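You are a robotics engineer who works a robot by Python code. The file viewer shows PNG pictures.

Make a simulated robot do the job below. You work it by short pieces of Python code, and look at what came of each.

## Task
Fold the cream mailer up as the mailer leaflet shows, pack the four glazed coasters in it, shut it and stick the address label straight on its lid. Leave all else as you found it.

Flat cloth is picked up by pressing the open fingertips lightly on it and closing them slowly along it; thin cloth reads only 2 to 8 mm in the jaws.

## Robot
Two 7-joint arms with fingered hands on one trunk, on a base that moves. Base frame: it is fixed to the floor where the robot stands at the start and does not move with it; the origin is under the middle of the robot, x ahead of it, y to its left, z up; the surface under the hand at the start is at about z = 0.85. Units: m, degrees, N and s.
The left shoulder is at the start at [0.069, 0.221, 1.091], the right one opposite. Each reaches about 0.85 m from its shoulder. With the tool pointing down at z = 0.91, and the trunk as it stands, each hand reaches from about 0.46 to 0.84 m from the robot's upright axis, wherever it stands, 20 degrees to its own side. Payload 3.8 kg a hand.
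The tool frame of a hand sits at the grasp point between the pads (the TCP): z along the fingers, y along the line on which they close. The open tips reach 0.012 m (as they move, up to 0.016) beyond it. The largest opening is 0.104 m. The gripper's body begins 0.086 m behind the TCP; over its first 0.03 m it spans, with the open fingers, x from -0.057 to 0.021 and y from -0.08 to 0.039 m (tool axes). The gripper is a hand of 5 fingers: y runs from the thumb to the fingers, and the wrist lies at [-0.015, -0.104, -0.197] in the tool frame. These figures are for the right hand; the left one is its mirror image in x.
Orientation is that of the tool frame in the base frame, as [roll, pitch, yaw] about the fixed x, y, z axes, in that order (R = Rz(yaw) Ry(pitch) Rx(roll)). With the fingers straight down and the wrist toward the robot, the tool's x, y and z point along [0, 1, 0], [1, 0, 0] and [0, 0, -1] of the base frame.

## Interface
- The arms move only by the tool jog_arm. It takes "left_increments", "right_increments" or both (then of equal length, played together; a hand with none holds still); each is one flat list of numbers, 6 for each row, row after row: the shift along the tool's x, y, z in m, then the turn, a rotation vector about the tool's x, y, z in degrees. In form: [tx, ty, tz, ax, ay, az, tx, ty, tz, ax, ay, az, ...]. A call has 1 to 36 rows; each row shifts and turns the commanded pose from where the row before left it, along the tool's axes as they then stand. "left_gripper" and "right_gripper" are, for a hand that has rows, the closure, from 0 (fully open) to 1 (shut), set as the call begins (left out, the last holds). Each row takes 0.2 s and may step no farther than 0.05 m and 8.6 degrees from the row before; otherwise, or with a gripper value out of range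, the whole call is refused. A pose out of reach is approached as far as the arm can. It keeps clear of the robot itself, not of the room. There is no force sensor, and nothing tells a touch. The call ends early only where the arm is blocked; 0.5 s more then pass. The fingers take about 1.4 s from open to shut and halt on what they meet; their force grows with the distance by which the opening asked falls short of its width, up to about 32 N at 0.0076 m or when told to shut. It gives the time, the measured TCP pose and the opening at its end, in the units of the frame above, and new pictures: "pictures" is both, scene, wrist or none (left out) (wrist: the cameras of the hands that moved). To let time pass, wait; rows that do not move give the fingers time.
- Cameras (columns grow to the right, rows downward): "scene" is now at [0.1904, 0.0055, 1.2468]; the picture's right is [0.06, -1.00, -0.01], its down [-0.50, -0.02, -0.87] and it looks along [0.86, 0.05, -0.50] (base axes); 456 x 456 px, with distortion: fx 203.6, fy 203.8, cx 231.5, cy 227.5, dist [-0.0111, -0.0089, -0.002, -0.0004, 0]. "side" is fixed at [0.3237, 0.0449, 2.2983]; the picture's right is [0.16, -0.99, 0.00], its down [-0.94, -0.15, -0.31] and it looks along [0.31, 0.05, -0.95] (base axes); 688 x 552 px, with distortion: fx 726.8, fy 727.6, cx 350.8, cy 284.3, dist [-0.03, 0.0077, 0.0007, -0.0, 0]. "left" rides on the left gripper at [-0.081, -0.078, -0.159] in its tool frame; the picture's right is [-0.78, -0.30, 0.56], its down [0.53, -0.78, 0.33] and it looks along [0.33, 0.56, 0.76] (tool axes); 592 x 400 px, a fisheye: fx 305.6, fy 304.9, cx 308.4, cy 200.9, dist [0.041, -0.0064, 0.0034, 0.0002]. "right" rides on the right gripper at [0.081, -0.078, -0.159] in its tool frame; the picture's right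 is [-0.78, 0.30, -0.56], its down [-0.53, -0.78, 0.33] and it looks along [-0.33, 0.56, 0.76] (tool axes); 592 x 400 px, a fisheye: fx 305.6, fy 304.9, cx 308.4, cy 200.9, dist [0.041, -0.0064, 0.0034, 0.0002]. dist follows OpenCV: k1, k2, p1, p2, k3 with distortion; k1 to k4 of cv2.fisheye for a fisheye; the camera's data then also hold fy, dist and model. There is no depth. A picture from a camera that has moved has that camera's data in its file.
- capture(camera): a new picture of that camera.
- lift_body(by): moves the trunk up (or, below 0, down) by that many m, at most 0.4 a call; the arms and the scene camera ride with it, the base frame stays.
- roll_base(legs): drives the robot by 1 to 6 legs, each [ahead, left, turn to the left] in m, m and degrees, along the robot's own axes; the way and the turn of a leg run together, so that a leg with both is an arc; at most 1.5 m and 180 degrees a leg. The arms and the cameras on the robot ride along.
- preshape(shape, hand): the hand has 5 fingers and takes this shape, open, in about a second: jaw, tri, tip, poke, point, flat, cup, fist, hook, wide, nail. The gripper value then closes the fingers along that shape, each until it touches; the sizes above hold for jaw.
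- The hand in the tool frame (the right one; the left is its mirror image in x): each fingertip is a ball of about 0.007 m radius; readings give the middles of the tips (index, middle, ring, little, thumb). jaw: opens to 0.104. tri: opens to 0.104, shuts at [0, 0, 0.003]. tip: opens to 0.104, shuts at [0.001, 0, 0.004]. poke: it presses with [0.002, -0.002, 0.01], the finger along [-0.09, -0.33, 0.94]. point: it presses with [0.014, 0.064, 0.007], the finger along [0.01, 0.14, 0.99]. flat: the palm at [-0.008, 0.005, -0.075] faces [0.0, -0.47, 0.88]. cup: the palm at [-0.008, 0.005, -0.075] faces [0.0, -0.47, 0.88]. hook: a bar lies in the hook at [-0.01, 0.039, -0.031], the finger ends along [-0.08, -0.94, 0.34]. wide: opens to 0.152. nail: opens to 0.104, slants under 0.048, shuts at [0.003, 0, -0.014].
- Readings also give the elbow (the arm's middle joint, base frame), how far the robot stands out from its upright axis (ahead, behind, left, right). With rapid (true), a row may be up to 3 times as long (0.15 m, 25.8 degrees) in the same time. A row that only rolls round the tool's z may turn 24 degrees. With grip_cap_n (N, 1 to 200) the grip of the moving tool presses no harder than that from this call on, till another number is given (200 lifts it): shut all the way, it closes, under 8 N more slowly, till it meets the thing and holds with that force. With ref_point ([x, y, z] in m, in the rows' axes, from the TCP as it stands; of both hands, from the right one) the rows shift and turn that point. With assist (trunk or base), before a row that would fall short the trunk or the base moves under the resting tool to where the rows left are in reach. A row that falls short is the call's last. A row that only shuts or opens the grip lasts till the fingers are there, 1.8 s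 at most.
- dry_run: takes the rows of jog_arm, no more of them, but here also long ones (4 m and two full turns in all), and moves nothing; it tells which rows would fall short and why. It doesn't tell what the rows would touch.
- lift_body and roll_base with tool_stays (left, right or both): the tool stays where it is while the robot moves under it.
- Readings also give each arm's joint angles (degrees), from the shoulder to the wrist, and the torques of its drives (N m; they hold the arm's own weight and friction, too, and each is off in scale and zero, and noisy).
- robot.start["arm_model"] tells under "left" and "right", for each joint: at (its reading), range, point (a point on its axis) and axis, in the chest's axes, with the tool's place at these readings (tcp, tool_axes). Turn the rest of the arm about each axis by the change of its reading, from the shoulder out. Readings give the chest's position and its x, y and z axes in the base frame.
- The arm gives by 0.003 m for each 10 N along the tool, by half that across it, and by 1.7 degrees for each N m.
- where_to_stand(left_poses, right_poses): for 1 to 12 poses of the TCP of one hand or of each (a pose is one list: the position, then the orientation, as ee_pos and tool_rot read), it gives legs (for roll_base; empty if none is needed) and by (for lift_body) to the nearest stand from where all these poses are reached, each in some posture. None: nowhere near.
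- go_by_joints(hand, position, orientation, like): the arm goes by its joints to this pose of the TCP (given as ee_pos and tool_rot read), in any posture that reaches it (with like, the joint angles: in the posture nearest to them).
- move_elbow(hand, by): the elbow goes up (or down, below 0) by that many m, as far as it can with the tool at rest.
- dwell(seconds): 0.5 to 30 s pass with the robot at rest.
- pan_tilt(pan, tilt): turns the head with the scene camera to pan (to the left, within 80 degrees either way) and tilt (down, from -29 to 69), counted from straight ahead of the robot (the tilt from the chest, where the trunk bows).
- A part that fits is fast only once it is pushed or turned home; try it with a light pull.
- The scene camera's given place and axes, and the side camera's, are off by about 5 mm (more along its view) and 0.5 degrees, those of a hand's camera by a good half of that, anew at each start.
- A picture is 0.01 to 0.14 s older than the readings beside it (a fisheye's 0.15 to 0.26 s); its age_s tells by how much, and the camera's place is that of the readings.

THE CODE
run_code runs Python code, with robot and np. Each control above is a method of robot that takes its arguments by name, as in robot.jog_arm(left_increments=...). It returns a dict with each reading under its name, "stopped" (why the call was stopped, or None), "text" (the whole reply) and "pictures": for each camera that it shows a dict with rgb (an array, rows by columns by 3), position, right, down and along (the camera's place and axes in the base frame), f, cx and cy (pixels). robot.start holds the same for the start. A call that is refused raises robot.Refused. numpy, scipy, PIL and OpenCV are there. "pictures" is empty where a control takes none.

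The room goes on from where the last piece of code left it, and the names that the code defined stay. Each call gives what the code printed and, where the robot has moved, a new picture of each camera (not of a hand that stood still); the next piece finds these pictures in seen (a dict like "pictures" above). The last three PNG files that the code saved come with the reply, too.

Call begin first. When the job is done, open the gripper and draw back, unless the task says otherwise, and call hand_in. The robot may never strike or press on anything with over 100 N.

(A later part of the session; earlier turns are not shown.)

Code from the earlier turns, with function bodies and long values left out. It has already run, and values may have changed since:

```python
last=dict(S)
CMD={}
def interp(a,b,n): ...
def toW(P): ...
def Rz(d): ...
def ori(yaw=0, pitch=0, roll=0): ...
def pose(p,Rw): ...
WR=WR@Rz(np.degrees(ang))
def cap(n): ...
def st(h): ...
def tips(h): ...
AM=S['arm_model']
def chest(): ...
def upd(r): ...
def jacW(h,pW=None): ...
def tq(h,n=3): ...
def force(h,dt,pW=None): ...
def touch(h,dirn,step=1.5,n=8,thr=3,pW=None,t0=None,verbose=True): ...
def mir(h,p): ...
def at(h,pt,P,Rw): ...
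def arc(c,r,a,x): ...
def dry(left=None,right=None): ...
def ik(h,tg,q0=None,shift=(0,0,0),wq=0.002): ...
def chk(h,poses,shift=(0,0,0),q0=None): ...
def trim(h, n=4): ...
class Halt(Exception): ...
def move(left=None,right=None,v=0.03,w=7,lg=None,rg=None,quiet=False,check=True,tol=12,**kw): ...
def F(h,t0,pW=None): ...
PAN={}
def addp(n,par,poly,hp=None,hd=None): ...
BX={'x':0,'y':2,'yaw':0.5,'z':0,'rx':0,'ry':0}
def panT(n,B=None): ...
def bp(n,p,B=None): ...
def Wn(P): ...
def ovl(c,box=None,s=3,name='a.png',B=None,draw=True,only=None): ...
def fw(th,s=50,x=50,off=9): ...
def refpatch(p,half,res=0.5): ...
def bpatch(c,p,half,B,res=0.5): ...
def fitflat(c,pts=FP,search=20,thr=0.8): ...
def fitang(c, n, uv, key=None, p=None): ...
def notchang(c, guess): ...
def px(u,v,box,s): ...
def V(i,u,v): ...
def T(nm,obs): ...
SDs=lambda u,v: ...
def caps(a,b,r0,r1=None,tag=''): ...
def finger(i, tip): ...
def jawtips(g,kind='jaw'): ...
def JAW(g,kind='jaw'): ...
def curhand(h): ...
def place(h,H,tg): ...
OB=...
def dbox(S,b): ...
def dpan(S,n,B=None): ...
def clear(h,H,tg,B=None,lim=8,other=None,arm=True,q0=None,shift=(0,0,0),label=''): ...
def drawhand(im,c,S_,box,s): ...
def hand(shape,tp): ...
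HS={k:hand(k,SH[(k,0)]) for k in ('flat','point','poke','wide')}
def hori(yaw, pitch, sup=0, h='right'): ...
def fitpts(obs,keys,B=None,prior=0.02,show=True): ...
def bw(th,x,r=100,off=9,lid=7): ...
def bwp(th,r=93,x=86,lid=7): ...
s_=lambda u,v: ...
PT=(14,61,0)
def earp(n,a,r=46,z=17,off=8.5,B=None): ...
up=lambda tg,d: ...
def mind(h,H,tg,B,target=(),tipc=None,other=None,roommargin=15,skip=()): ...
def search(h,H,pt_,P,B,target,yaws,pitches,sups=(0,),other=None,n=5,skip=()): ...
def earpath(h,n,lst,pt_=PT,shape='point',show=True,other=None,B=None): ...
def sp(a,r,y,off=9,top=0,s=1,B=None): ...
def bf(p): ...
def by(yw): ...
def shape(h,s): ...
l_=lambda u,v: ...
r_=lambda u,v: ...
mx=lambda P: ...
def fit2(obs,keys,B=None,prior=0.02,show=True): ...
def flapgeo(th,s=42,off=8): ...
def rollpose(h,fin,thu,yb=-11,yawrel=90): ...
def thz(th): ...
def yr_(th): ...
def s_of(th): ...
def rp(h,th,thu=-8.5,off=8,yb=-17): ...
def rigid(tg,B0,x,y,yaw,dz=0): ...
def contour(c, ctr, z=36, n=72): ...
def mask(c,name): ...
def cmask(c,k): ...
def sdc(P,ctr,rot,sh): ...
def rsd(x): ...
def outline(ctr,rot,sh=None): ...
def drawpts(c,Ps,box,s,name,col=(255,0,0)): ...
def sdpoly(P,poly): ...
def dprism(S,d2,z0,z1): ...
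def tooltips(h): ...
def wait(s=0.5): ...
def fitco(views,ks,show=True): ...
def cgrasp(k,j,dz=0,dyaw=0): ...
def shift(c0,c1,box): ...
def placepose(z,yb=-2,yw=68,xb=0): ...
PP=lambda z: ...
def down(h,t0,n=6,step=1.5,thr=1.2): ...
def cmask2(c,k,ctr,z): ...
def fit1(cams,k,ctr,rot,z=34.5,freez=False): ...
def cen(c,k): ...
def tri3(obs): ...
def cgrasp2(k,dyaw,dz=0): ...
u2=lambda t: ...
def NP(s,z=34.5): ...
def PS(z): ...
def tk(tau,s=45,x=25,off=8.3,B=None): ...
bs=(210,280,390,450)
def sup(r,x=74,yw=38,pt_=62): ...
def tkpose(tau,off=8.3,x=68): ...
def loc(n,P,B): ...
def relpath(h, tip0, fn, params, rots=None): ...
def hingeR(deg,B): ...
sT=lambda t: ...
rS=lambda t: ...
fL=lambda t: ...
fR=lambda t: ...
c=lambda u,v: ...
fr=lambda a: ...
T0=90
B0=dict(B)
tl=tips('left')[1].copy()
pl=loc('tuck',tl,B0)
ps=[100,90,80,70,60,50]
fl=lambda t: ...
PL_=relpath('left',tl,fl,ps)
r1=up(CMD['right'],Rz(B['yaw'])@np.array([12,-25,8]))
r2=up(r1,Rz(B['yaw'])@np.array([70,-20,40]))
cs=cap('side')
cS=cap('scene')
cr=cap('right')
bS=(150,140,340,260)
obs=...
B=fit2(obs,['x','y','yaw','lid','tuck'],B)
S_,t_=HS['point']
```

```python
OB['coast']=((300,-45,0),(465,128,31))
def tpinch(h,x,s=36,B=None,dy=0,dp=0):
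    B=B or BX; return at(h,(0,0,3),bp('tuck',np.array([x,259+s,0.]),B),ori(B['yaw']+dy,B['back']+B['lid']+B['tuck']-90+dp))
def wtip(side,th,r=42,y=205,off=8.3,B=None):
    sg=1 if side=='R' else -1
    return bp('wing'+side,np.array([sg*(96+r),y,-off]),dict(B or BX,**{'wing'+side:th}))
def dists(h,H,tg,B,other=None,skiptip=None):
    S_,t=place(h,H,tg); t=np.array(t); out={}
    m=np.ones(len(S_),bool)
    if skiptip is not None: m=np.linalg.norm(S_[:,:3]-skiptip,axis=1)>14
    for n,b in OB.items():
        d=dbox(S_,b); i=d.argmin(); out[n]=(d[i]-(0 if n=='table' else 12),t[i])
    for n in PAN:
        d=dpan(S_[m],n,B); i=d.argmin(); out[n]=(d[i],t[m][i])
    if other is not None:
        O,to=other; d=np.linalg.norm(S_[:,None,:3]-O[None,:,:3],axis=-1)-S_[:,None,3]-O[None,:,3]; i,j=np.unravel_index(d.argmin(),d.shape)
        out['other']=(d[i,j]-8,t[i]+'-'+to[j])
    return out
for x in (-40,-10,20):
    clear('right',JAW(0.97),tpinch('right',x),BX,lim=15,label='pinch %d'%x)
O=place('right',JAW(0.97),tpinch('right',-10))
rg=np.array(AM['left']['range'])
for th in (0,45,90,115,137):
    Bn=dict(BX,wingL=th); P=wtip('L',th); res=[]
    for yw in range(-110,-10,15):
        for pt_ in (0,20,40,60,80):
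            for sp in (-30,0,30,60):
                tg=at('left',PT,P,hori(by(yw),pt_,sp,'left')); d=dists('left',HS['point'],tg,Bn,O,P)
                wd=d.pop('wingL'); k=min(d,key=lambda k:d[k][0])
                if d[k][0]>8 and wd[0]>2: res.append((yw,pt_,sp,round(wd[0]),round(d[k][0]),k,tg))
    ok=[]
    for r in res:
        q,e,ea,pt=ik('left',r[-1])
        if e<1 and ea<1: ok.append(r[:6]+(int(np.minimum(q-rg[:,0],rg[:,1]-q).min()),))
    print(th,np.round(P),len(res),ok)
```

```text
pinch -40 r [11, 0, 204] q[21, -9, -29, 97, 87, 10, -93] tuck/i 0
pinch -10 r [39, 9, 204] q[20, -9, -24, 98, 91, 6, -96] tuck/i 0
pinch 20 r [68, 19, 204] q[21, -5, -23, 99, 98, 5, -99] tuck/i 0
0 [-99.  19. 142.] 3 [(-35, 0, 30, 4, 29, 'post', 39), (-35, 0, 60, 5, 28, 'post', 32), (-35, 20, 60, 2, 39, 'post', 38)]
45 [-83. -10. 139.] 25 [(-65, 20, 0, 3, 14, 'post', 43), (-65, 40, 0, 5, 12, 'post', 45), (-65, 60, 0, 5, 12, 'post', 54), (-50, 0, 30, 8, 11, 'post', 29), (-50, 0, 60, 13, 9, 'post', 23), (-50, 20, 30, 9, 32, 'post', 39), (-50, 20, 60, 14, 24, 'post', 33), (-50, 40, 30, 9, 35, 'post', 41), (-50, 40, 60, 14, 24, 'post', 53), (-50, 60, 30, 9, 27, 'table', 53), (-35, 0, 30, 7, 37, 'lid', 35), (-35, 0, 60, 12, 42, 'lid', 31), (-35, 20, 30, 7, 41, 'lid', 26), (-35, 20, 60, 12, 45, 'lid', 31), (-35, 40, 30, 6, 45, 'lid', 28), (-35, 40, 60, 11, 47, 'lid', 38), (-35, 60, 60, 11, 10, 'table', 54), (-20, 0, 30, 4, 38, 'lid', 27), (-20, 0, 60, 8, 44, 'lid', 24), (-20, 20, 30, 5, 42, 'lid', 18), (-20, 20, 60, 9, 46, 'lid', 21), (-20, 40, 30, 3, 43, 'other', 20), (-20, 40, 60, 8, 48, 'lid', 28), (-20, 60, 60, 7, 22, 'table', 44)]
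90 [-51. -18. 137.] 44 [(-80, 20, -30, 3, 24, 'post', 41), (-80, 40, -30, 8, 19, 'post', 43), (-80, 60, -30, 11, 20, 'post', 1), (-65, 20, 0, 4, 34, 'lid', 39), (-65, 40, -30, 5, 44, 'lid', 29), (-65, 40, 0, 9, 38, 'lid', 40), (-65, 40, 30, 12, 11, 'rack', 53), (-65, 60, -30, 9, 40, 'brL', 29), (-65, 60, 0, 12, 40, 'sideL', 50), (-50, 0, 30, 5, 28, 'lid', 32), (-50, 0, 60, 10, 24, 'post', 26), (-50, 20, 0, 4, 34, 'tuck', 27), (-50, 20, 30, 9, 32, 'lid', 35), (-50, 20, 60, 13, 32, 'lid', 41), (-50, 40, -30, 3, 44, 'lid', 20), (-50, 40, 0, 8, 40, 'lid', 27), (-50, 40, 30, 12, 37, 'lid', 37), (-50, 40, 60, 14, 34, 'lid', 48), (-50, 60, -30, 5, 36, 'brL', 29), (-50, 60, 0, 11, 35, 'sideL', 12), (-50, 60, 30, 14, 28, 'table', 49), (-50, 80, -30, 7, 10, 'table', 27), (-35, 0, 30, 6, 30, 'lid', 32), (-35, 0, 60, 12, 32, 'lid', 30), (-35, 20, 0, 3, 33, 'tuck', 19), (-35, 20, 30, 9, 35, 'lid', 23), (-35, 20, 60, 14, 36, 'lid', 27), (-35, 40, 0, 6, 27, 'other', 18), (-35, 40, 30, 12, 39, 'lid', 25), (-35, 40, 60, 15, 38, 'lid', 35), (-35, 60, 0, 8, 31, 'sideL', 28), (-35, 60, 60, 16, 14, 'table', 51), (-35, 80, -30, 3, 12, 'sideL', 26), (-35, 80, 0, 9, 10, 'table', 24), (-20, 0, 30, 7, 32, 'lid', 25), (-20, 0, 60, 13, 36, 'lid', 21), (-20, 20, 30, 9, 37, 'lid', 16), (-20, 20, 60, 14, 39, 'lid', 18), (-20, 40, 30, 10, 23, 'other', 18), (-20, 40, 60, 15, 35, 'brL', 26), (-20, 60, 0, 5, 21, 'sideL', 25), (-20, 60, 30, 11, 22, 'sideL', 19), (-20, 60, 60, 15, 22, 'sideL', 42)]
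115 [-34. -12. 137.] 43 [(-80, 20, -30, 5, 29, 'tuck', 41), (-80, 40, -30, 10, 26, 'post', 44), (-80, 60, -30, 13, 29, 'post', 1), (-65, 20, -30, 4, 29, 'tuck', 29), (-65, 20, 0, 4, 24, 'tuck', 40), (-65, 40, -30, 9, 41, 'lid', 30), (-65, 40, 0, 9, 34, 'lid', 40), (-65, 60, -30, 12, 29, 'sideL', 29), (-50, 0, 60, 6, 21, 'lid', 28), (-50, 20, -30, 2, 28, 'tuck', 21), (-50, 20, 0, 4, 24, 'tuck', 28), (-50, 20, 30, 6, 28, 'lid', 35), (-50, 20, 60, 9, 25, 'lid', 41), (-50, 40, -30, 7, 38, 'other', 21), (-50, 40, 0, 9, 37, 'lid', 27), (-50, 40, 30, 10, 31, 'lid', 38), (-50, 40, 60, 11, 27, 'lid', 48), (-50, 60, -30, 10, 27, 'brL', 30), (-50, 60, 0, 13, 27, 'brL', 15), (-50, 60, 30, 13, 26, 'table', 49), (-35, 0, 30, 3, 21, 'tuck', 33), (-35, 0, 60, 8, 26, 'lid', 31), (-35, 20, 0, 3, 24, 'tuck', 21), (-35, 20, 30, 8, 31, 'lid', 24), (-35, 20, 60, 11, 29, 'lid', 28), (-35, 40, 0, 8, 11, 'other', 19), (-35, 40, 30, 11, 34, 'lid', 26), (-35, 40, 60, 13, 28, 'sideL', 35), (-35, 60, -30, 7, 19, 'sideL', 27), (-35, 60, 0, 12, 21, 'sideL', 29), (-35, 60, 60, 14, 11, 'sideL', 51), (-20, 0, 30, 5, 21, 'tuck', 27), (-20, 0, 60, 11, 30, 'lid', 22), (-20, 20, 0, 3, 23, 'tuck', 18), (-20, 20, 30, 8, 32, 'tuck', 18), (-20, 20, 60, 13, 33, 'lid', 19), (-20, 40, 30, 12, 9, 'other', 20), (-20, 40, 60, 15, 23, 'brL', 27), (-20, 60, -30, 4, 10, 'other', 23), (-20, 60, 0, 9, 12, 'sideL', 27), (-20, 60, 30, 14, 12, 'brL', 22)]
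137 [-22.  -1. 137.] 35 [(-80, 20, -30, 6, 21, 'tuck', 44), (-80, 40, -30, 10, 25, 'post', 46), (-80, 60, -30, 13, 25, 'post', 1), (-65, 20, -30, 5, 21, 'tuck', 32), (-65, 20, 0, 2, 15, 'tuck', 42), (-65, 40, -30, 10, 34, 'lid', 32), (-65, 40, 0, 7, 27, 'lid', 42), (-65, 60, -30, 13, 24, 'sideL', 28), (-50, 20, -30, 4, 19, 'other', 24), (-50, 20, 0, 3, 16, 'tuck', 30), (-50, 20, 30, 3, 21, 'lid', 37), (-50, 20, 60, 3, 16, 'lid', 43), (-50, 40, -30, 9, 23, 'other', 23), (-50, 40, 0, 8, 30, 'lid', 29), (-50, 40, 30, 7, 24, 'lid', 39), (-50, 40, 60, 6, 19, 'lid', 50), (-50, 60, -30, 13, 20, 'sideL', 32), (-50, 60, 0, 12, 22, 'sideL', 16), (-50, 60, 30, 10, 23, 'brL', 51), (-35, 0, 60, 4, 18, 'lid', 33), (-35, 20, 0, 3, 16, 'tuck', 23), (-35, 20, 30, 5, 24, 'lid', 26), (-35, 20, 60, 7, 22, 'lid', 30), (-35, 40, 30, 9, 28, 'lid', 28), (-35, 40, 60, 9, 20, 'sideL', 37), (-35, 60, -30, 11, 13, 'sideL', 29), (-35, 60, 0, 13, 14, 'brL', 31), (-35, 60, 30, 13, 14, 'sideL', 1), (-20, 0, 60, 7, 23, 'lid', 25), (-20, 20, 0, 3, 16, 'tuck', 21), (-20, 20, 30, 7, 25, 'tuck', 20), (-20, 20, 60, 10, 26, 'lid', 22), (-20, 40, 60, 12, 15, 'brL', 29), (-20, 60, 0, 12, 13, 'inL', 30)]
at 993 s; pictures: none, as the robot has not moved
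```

```python
def wori(th,h):
    sg=1 if h=='left' else -1
    yw=np.interp(th,[0,30,60,137],[-45,-42,-40,-40]); pt_=np.interp(th,[0,30,90,137],[8,18,28,36]); sp=np.interp(th,[0,90,137],[58,50,38])
    return hori(by(sg*yw),pt_,sp,h)
def wpo(th,r=42,off=8.3,h='left',y=205): return at(h,PT,wtip('L' if h=='left' else 'R',th,r,y,off),wori(th,h))
for x in (-40,-25):
    O=place('right',JAW(0.97),tpinch('right',x,31)); q=None
    print('pinch',x)
    for th,r,off in [(0,85,22),(0,46,22),(0,46,8.3),(20,45,8.3),(45,44,8.3),(70,42,8.3),(90,42,8.3),(115,42,8.3),(137,42,8.3)]:
        q=clear('left',HS['point'],wpo(th,r,off),dict(BX,wingL=th),lim=12,other=O,q0=q,label=str(th))
LR0=up(wpo(0,85,22),Rz(BX['yaw'])@np.array([0,-90,30]))
clear('left',HS['point'],LR0,BX,lim=20)
mid=[up(CMD['left'],(-60,-50,20))]
for t in mid+interp(mid[0],LR0,5): clear('left',JAW(0.35),t,BX,lim=20)
```

```text
pinch -40
0 l [-156, -43, 137] q[35, 24, 11, 91, 68, -88, 20] POST/palm -9; RACK/wrist 2
0 l [-119, -31, 137] q[36, 21, 7, 91, 65, -85, 23] POST/wrist 6; RACK/wrist 7; wingL/t 12
0 l [-114, -44, 135] q[34, 21, 8, 95, 65, -86, 24] POST/wrist 16; RACK/wrist 20; wingL/i 0
20 l [-107, -57, 126] q[26, 18, 11, 102, 65, -80, 20] wingL/i 0
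45 l [-92, -70, 118] q[19, 15, 12, 109, 64, -74, 16] wingL/i 0
70 l [-74, -74, 112] q[15, 12, 11, 112, 62, -69, 13] wingL/i -0
90 l [-59, -73, 108] q[14, 10, 10, 113, 61, -65, 9] wingL/i -0
115 l [-44, -63, 102] q[13, 9, 7, 113, 59, -59, 2] wingL/i -0
137 l [-34, -49, 99] q[14, 8, 4, 111, 57, -54, -3] wingL/i -0
pinch -25
0 l [-156, -43, 137] q[35, 24, 11, 91, 68, -88, 20] POST/palm -9; RACK/wrist 2
0 l [-119, -31, 137] q[36, 21, 7, 91, 65, -85, 23] POST/wrist 6; RACK/wrist 7; wingL/t 12
0 l [-114, -44, 135] q[34, 21, 8, 95, 65, -86, 24] POST/wrist 16; RACK/wrist 20; wingL/i 0
20 l [-107, -57, 126] q[26, 18, 11, 102, 65, -80, 20] wingL/i 0
45 l [-92, -70, 118] q[19, 15, 12, 109, 64, -74, 16] wingL/i 0
70 l [-74, -74, 112] q[15, 12, 11, 112, 62, -69, 13] wingL/i -0
90 l [-59, -73, 108] q[14, 10, 10, 113, 61, -65, 9] wingL/i -0
115 l [-44, -63, 102] q[13, 9, 7, 113, 59, -59, 2] wingL/i -0
137 l [-34, -49, 99] q[14, 8, 4, 111, 57, -54, -3] wingL/i -0
 l [-128, -128, 167] q[26, 15, 21, 115, 64, -100, 29] 
 l [46, -109, 224] q[76, 33, -71, 131, 3, -102, 72] 
 l [11, -113, 213] q[69, 46, -61, 136, 18, -89, 77] 
 l [-23, -117, 201] q[68, 63, -56, 137, 35, -70, 81] 
 l [-58, -121, 190] q[73, 77, -63, 133, 56, -48, 77] 
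 l [-93, -124, 178] q[73, 85, -67, 125, 86, -35, 55] 
 l [-128, -128, 167] q[26, 15, 21, 115, 64, -100, 29]
at 993 s; pictures: none, as the robot has not moved
```

```python
move(left=up(CMD['left'],(-40,-70,50)),v=0.02)
LW=pose((-90,-190,240),wori(0,'left'))
q,e,ea,pt=ik('left',LW,[26,15,21,115,64,-100,29]); print(np.round(q),e,ea,np.round(pt))
try:
    move(left=LW,v=0.025,w=6)
except Exception as ex: print(ex)
print(last['left_elbow'] if 'left_elbow' in last else [k for k in last])
```

```text
left at [  66.1 -128.4  254.9] dev [0.1 0.7 0.8] [-0.1 -0.5 -0.3] w 0.0696 q [78.8, 26.7, -68.9, 132.0, 5.5, -109.6, 70.1]
[  29.   15.   21.  131.   67. -109.   46.] 0.0025931206798307615 0.0010266791823919893 [[ -66. -563.  314.]
 [-135. -562.  314.]
 [-158. -531.  236.]
 [-220. -432.   66.]
 [-242. -366.  150.]
 [-262. -277.  354.]
 [-225. -248.  325.]]
left at [ -91.  -192.5  240.3] dev [-1.  -2.5  0.3] [-0.1 -0.4 -0.3] w 0.0697 q [6.0, 66.0, 18.2, 130.9, 98.1, -61.2, 51.9]
[0.2154, 0.7847, 1.0547]
at 997 s; pictures: scene, left, side
```

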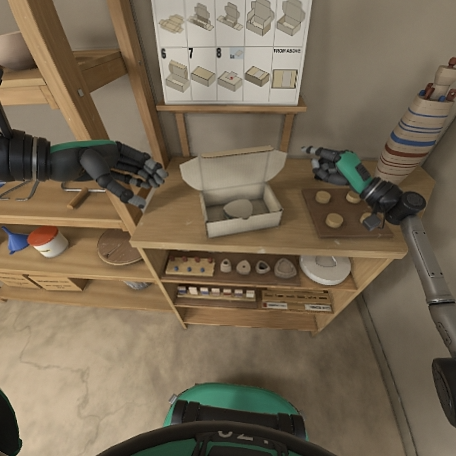

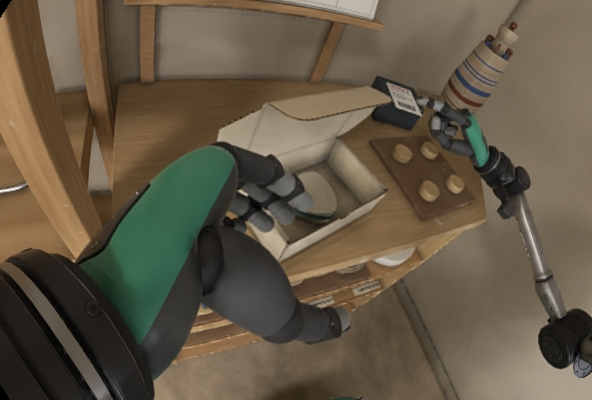

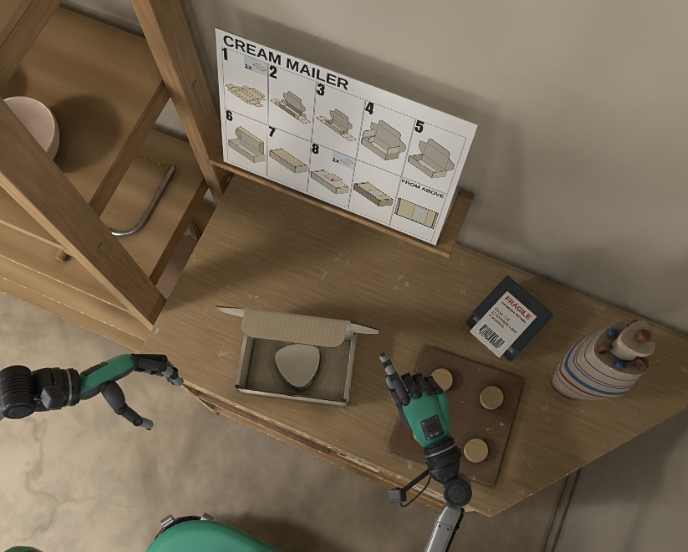

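```python
print(np.round(toW(np.array(last['left_elbow']))))
upd(robot.move_elbow(hand='left',by=-0.08)); print(np.round(toW(np.array(last['left_elbow'])))); st('left')
shape('left','point')
RP=tpinch('right',-35,31)
Rw=WR.T@RP[1]
RPre=up(RP,-Rw[:,2]*60)
r1=up(CMD['right'],(-10,-110,60))
r2=up(RP,-Rw[:,2]*110)
q=None
for t in [r1]+interp(r1,r2,4)+[RPre,RP]: q=clear('right',JAW(0.55) if t is not r1 else HS['point'],t,BX,lim=15,q0=q,other=place('left',HS['point'],CMD['left']))
move(right=r1,v=0.025)
shape('right','jaw')
move(right=r2,v=0.025,rg=0.6)
```

```text
[-408. -533.  205.]
[-355. -501.  131.]
left at [ -91.3 -191.2  239.8] dev [-1.3 -1.2 -0.2] [-0.1 -0.4 -0.2] w 0.0697 q [16.0, 47.3, 15.9, 130.9, 87.0, -78.7, 52.7]
 r [234, -77, 206] q[13, 37, -1, 115, 109, -34, -58] 
 r [187, -82, 212] q[11, 30, -7, 123, 84, -22, -44] 
 r [140, -86, 217] q[7, 9, -10, 127, 56, -24, -38] 
 r [94, -91, 223] q[1, -7, -17, 127, 40, -19, -44] 
 r [47, -96, 228] q[-4, -18, -26, 122, 30, -7, -51] 
 r [32, -49, 217] q[6, -19, -23, 111, 32, -4, -50] 
 r [14, 6, 203] q[17, -18, -22, 96, 34, 2, -48] 
right at [233.6 -77.4 206.8] dev [ 0.1 -0.4  0.7] [-0.   0.   0.1] w 0.0001 q [13.4, 40.2, -2.6, 115.5, 112.1, -31.5, -58.9]
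right at [ 45.4 -97.  227.9] dev [-1.8 -1.4 -0.4] [-0.1 -0.3  0.3] w 0.0414 q [36.7, 27.9, -59.7, 122.5, 117.2, 48.7, -95.7]
at 1007 s; pictures: scene, right, left, side
```

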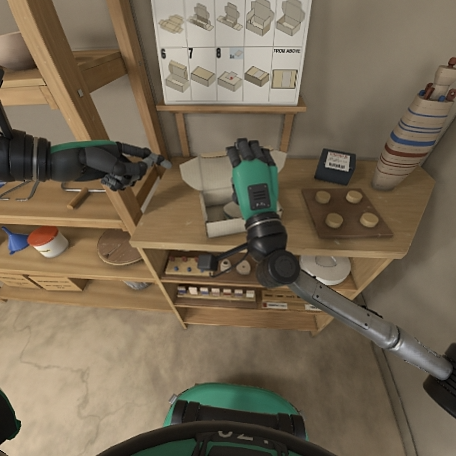

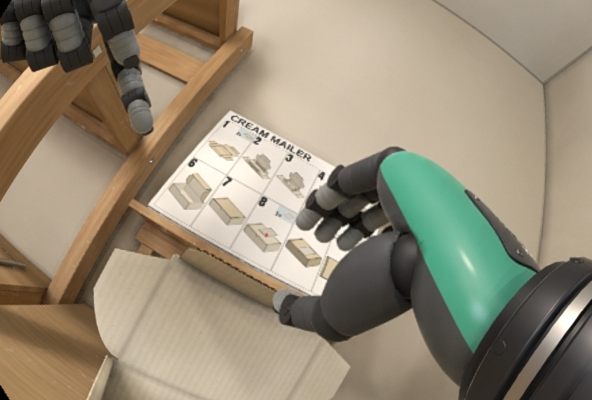

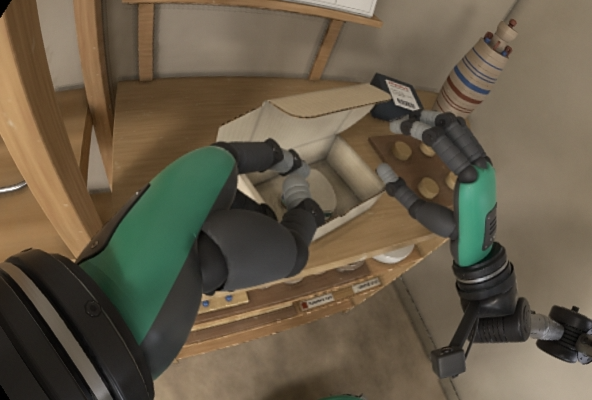

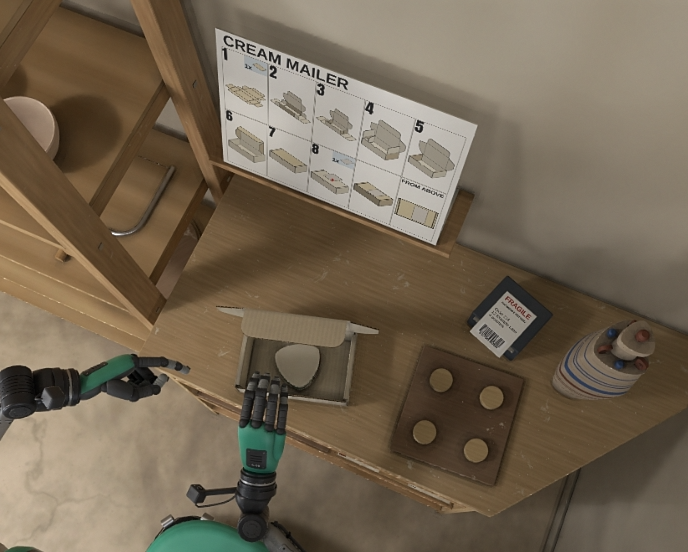

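```python
trim('right')
move(right=RP,v=0.012)
print([np.round(loc('tuck',t,BX),1) for t in tips('right')])
cs=cap('side'); cl=cap('left'); cr=cap('right')
ovl(cs,bs,5,'a.png',BX); ovl(cl,(200,50,520,300),4,'b.png',BX,only=['lid','tuck','wingL','wingR']); ovl(cr,None,2.5,'c.png',BX,only=['lid','tuck','wingL','wingR'])
```

```text
right trim [-1.6 -0.5  0.3] [-0.2 -0.4  0.4]
right at [ 15.3   6.6 203.8] dev [1.5 0.5 1. ] [ 0.4  0.2 -0.2] w 0.0414 q [45.1, 16.3, -58.3, 96.2, 108.7, 40.7, -81.1]
[array([-38.8, 288.6, -28.7]), array([-22.8, 289.3, -29.4]), array([ -5.6, 293.7, -29.7]), array([  8.9, 305.9, -31.7]), array([-33.8, 289.4,  28. ])]
at 1013 s; pictures: scene, right, side, a.png, b.png, c.png
```

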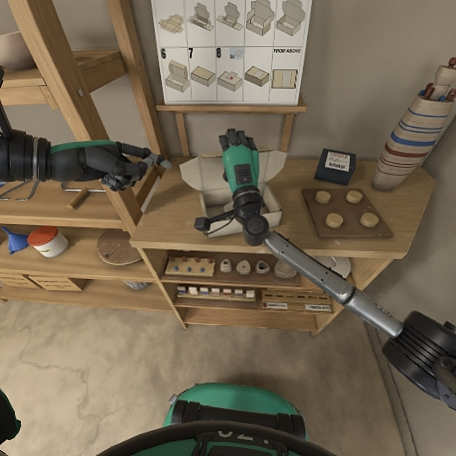

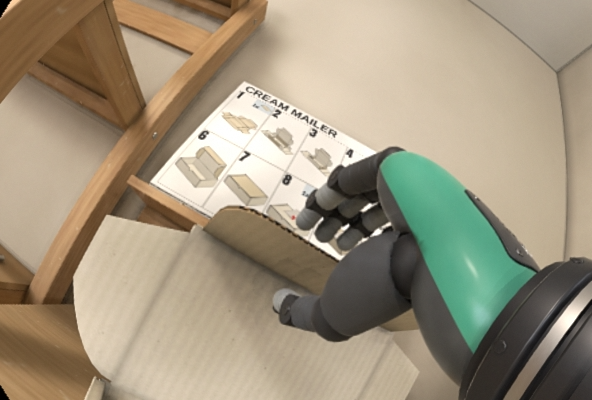

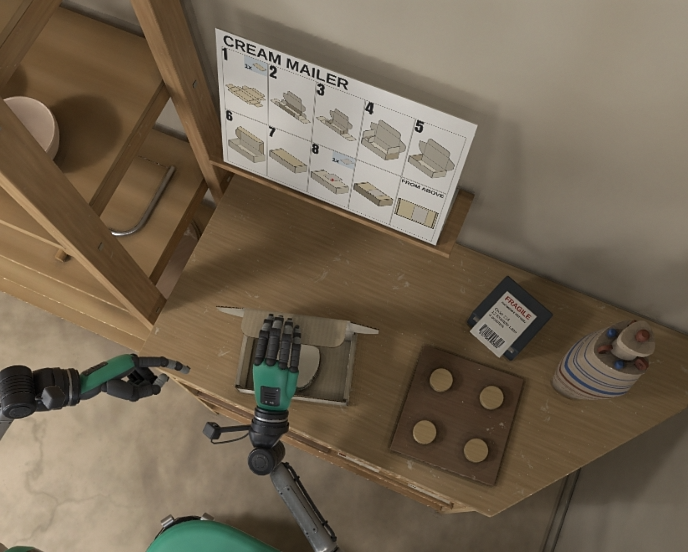

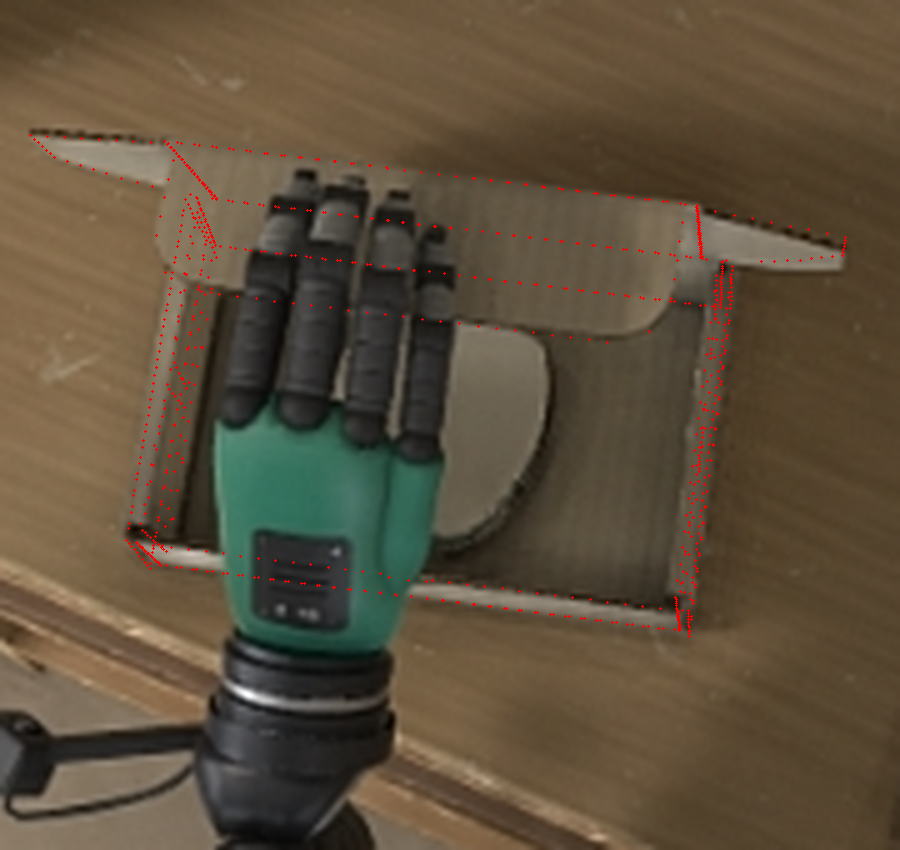

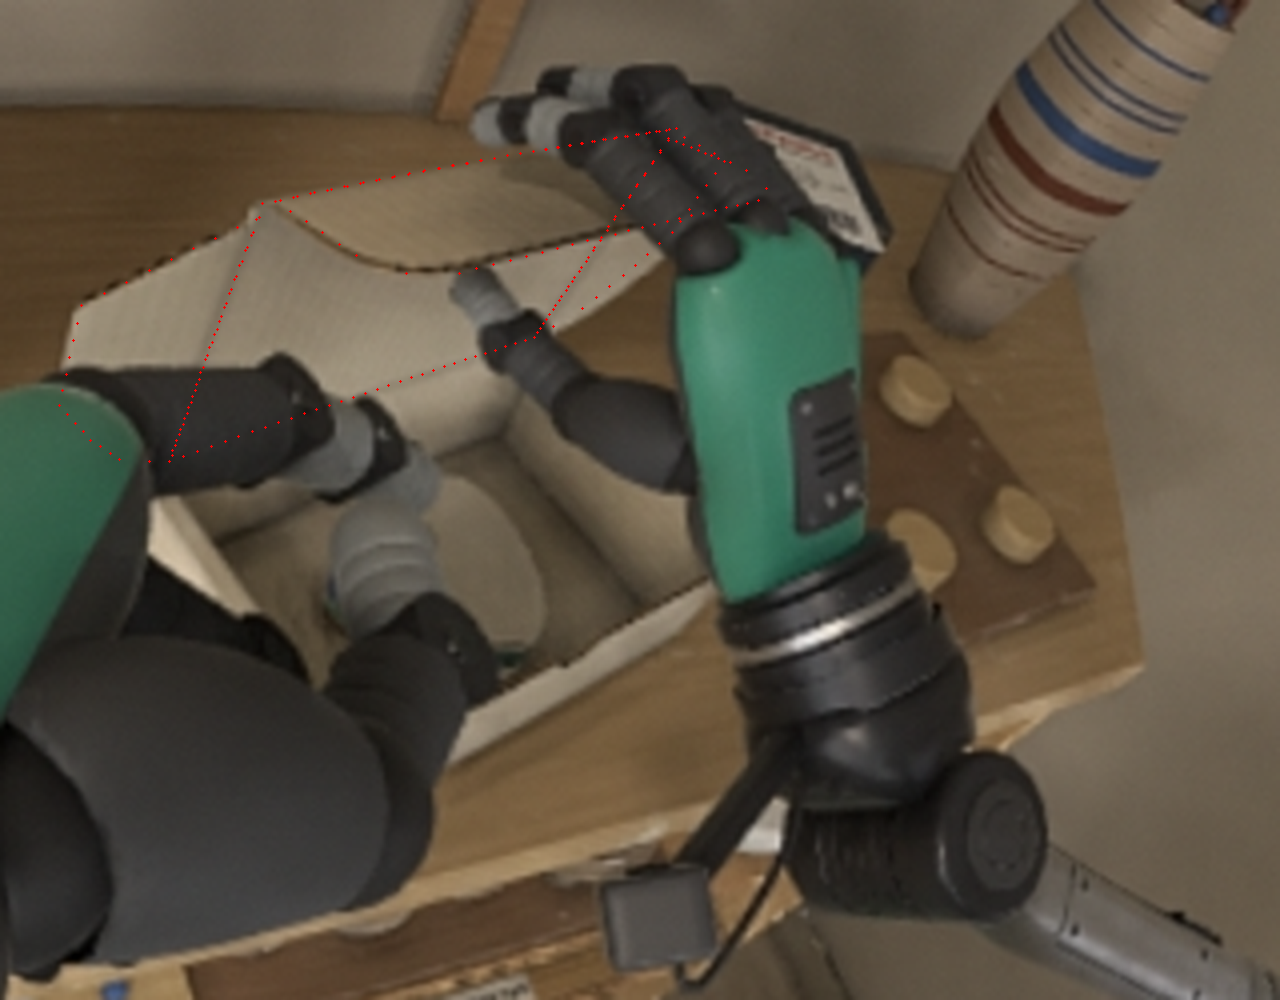

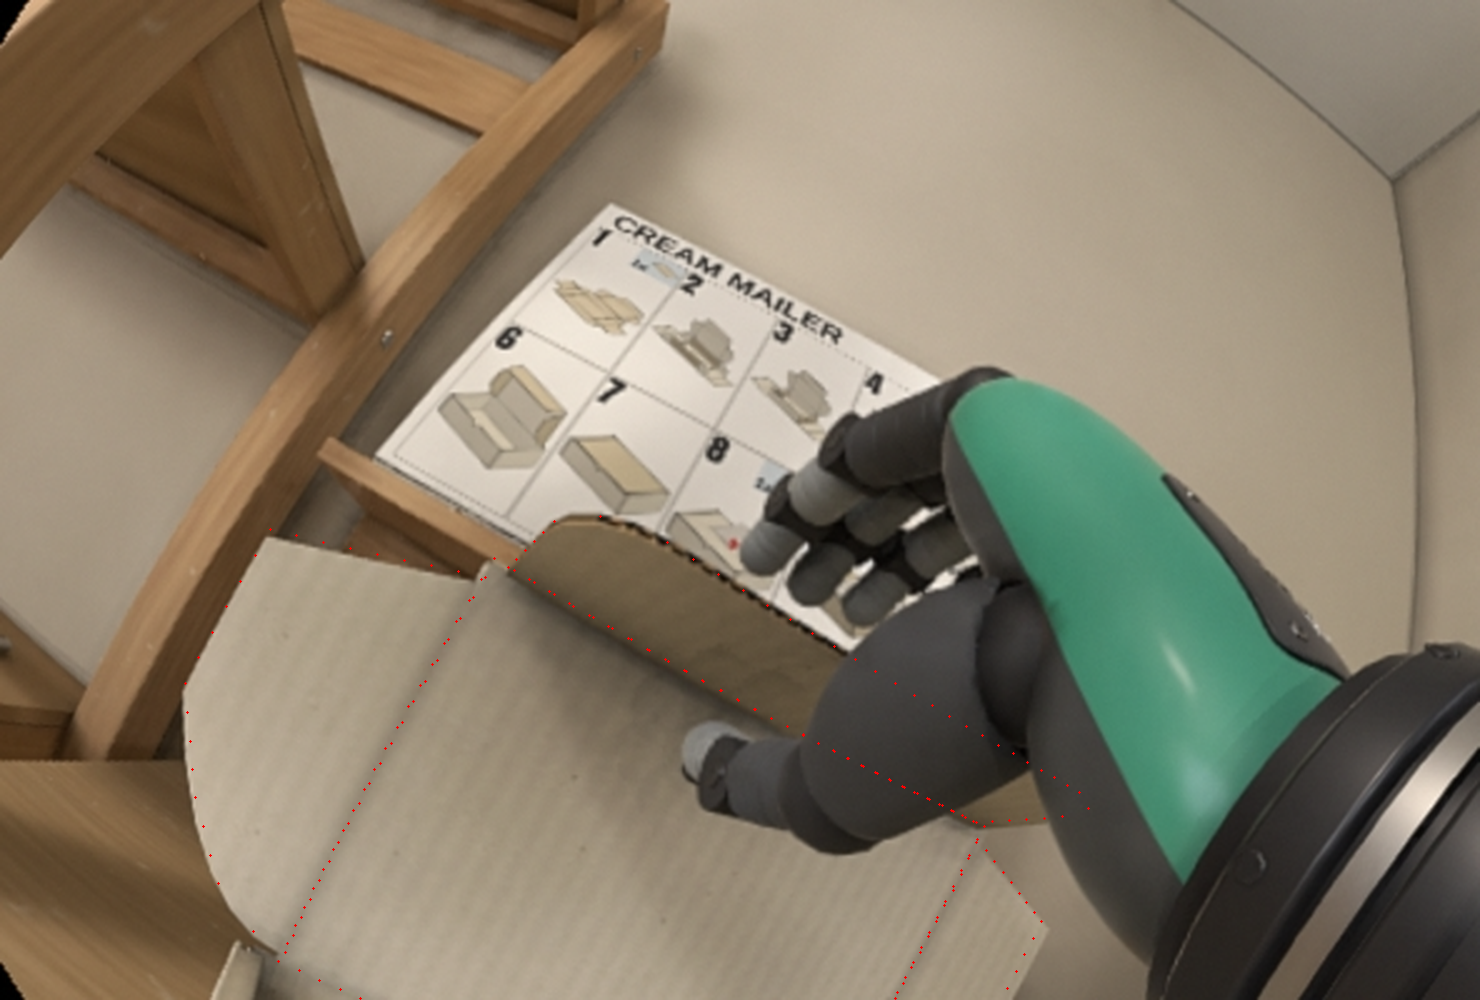

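```python
move(right=[CMD['right']]*3,rg=0.85,grip_cap_n=24,check=False); 
move(right=[CMD['right']]*3,rg=1.0,grip_cap_n=24,check=False); wait(0.8); st('right')
print([np.round(loc('tuck',t,BX),1) for t in tips('right')])
cs=cap('side'); cl=cap('left'); cr=cap('right')
ovl(cs,bs,5,'a.png',BX); ovl(cl,(200,50,520,300),4,'b.png',BX,only=['lid','tuck','wingL','wingR']); ovl(cr,None,2.5,'c.png',BX,only=['lid','tuck','wingL','wingR'])
```

```text
right at [ 15.2   6.3 203.7] dev [1.4 0.2 0.9] [ 0.3  0.2 -0.2] w 0.0155 q [45.0, 16.3, -58.3, 96.3, 108.7, 40.7, -81.2]
right at [ 15.1   7.1 202.3] dev [ 1.2  1.  -0.5] [ 0.3 -0.2 -0.1] w 0.0 q [45.1, 16.4, -58.4, 96.3, 108.8, 40.5, -81.5]
right at [ 14.7   7.7 202.3] dev [ 0.9  1.6 -0.5] [ 0.3 -0.3 -0.2] w 0.0 q [45.1, 16.5, -58.4, 96.3, 108.9, 40.5, -81.6]
[array([-40.6, 289.2,  -3.7]), array([-23.8, 288.9,  -5.1]), array([ -5.4, 290.3,  -4.7]), array([  7.7, 304.2,  -5. ]), array([-35. , 287.7,   8. ])]
at 1017 s; pictures: scene, right, side, a.png, b.png, c.png
```

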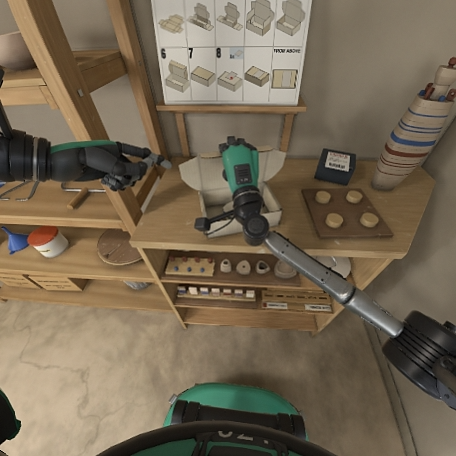

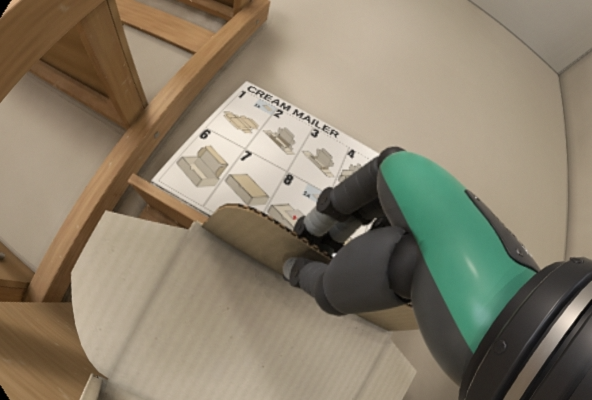

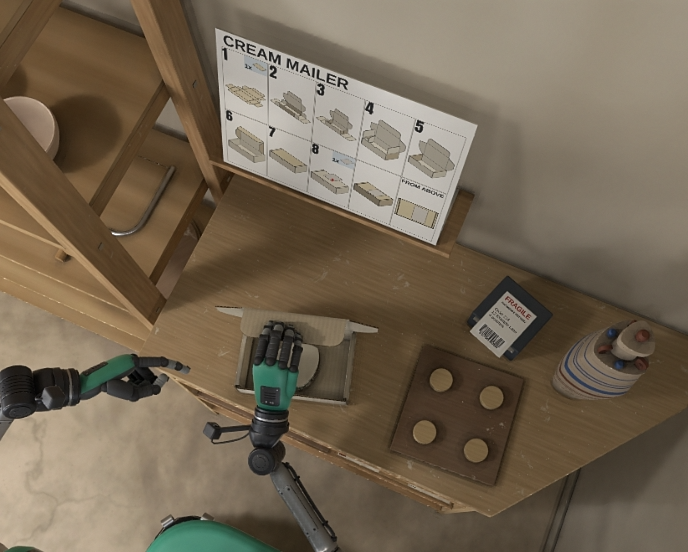

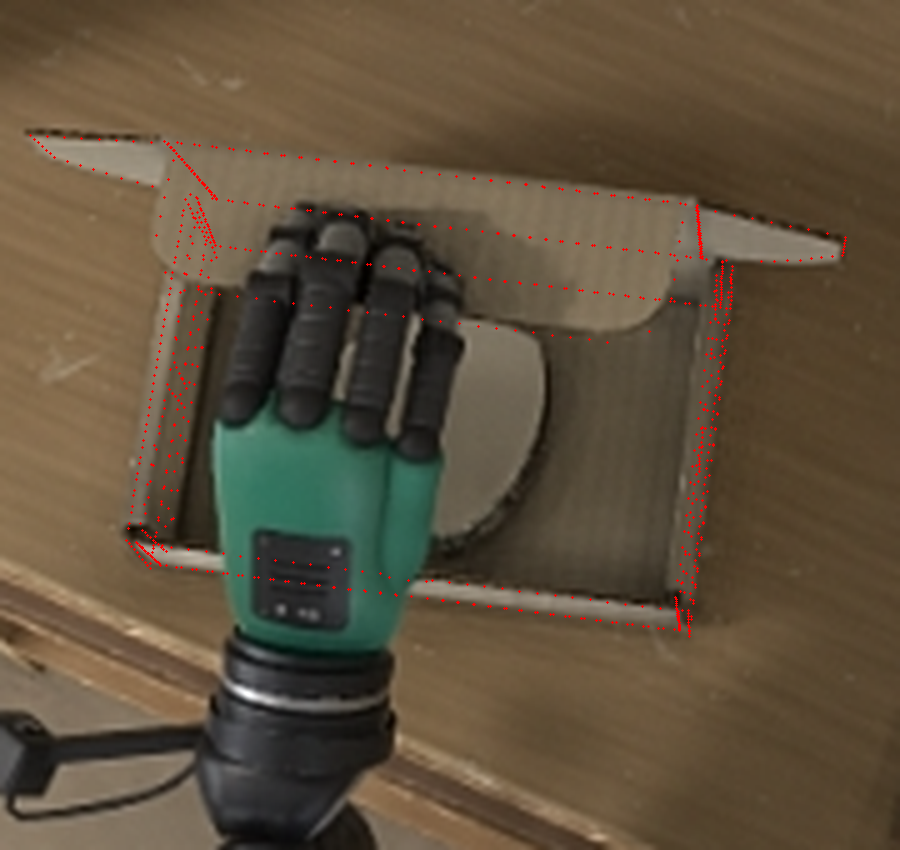

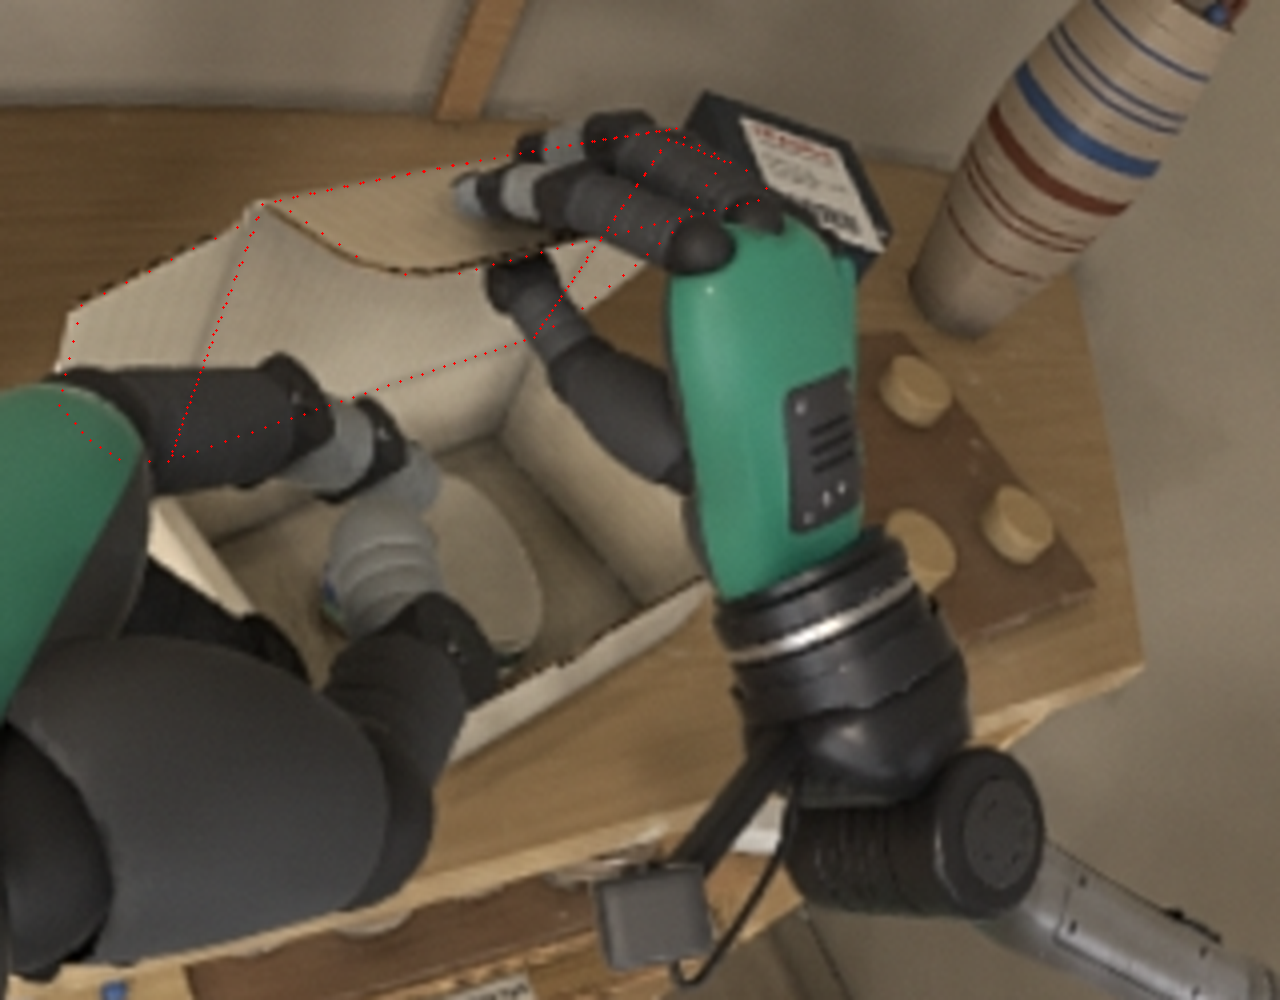

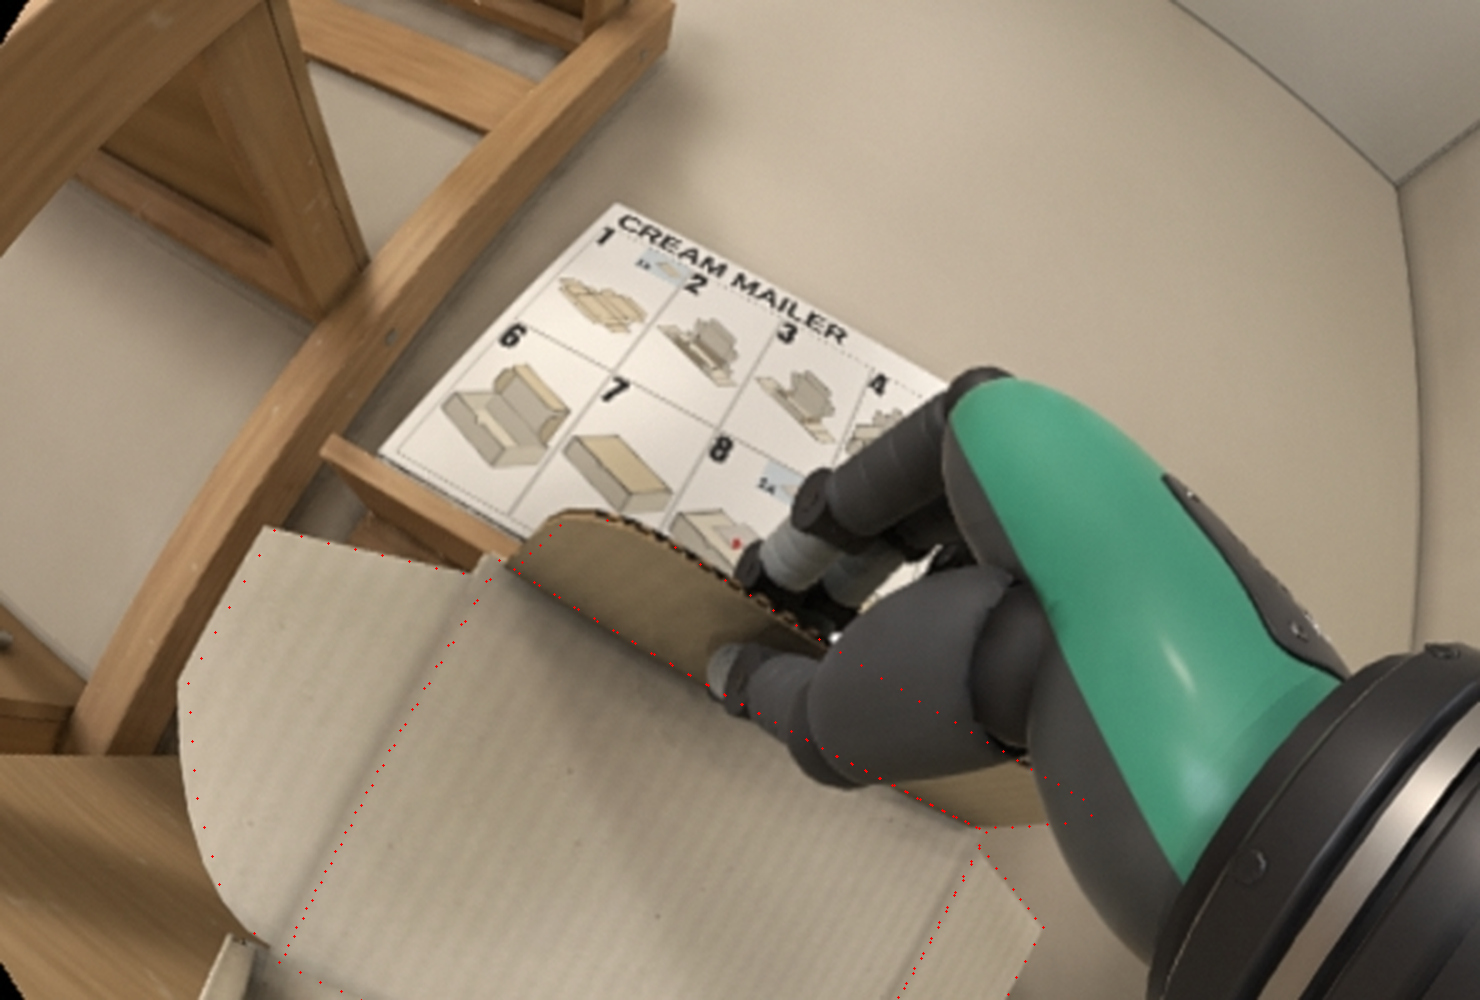

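```python
B0=dict(BX)
tg=rigid(CMD['right'],B0,95,-6,B0['yaw'])
move(right=tg,v=0.004)
BX.update(x=94,y=-5)
cs=cap('side'); cl=cap('left'); cr=cap('right'); cS=cap('scene')
bs=(215,285,405,440)
ovl(cs,bs,5,'a.png',BX); ovl(cS,(160,130,350,260),6,'b.png',BX); ovl(cr,None,2.5,'c.png',BX,only=['lid','tuck','wingL','wingR'])
```

```text
right at [ 55.8   7.4 201.6] dev [ 1.1  2.7 -1.2] [ 0.4 -0.2 -0.3] w 0.0 q [43.2, 23.0, -55.9, 100.8, 109.3, 38.5, -79.2]
at 1020 s; pictures: scene, right, side, a.png, b.png, c.png
```

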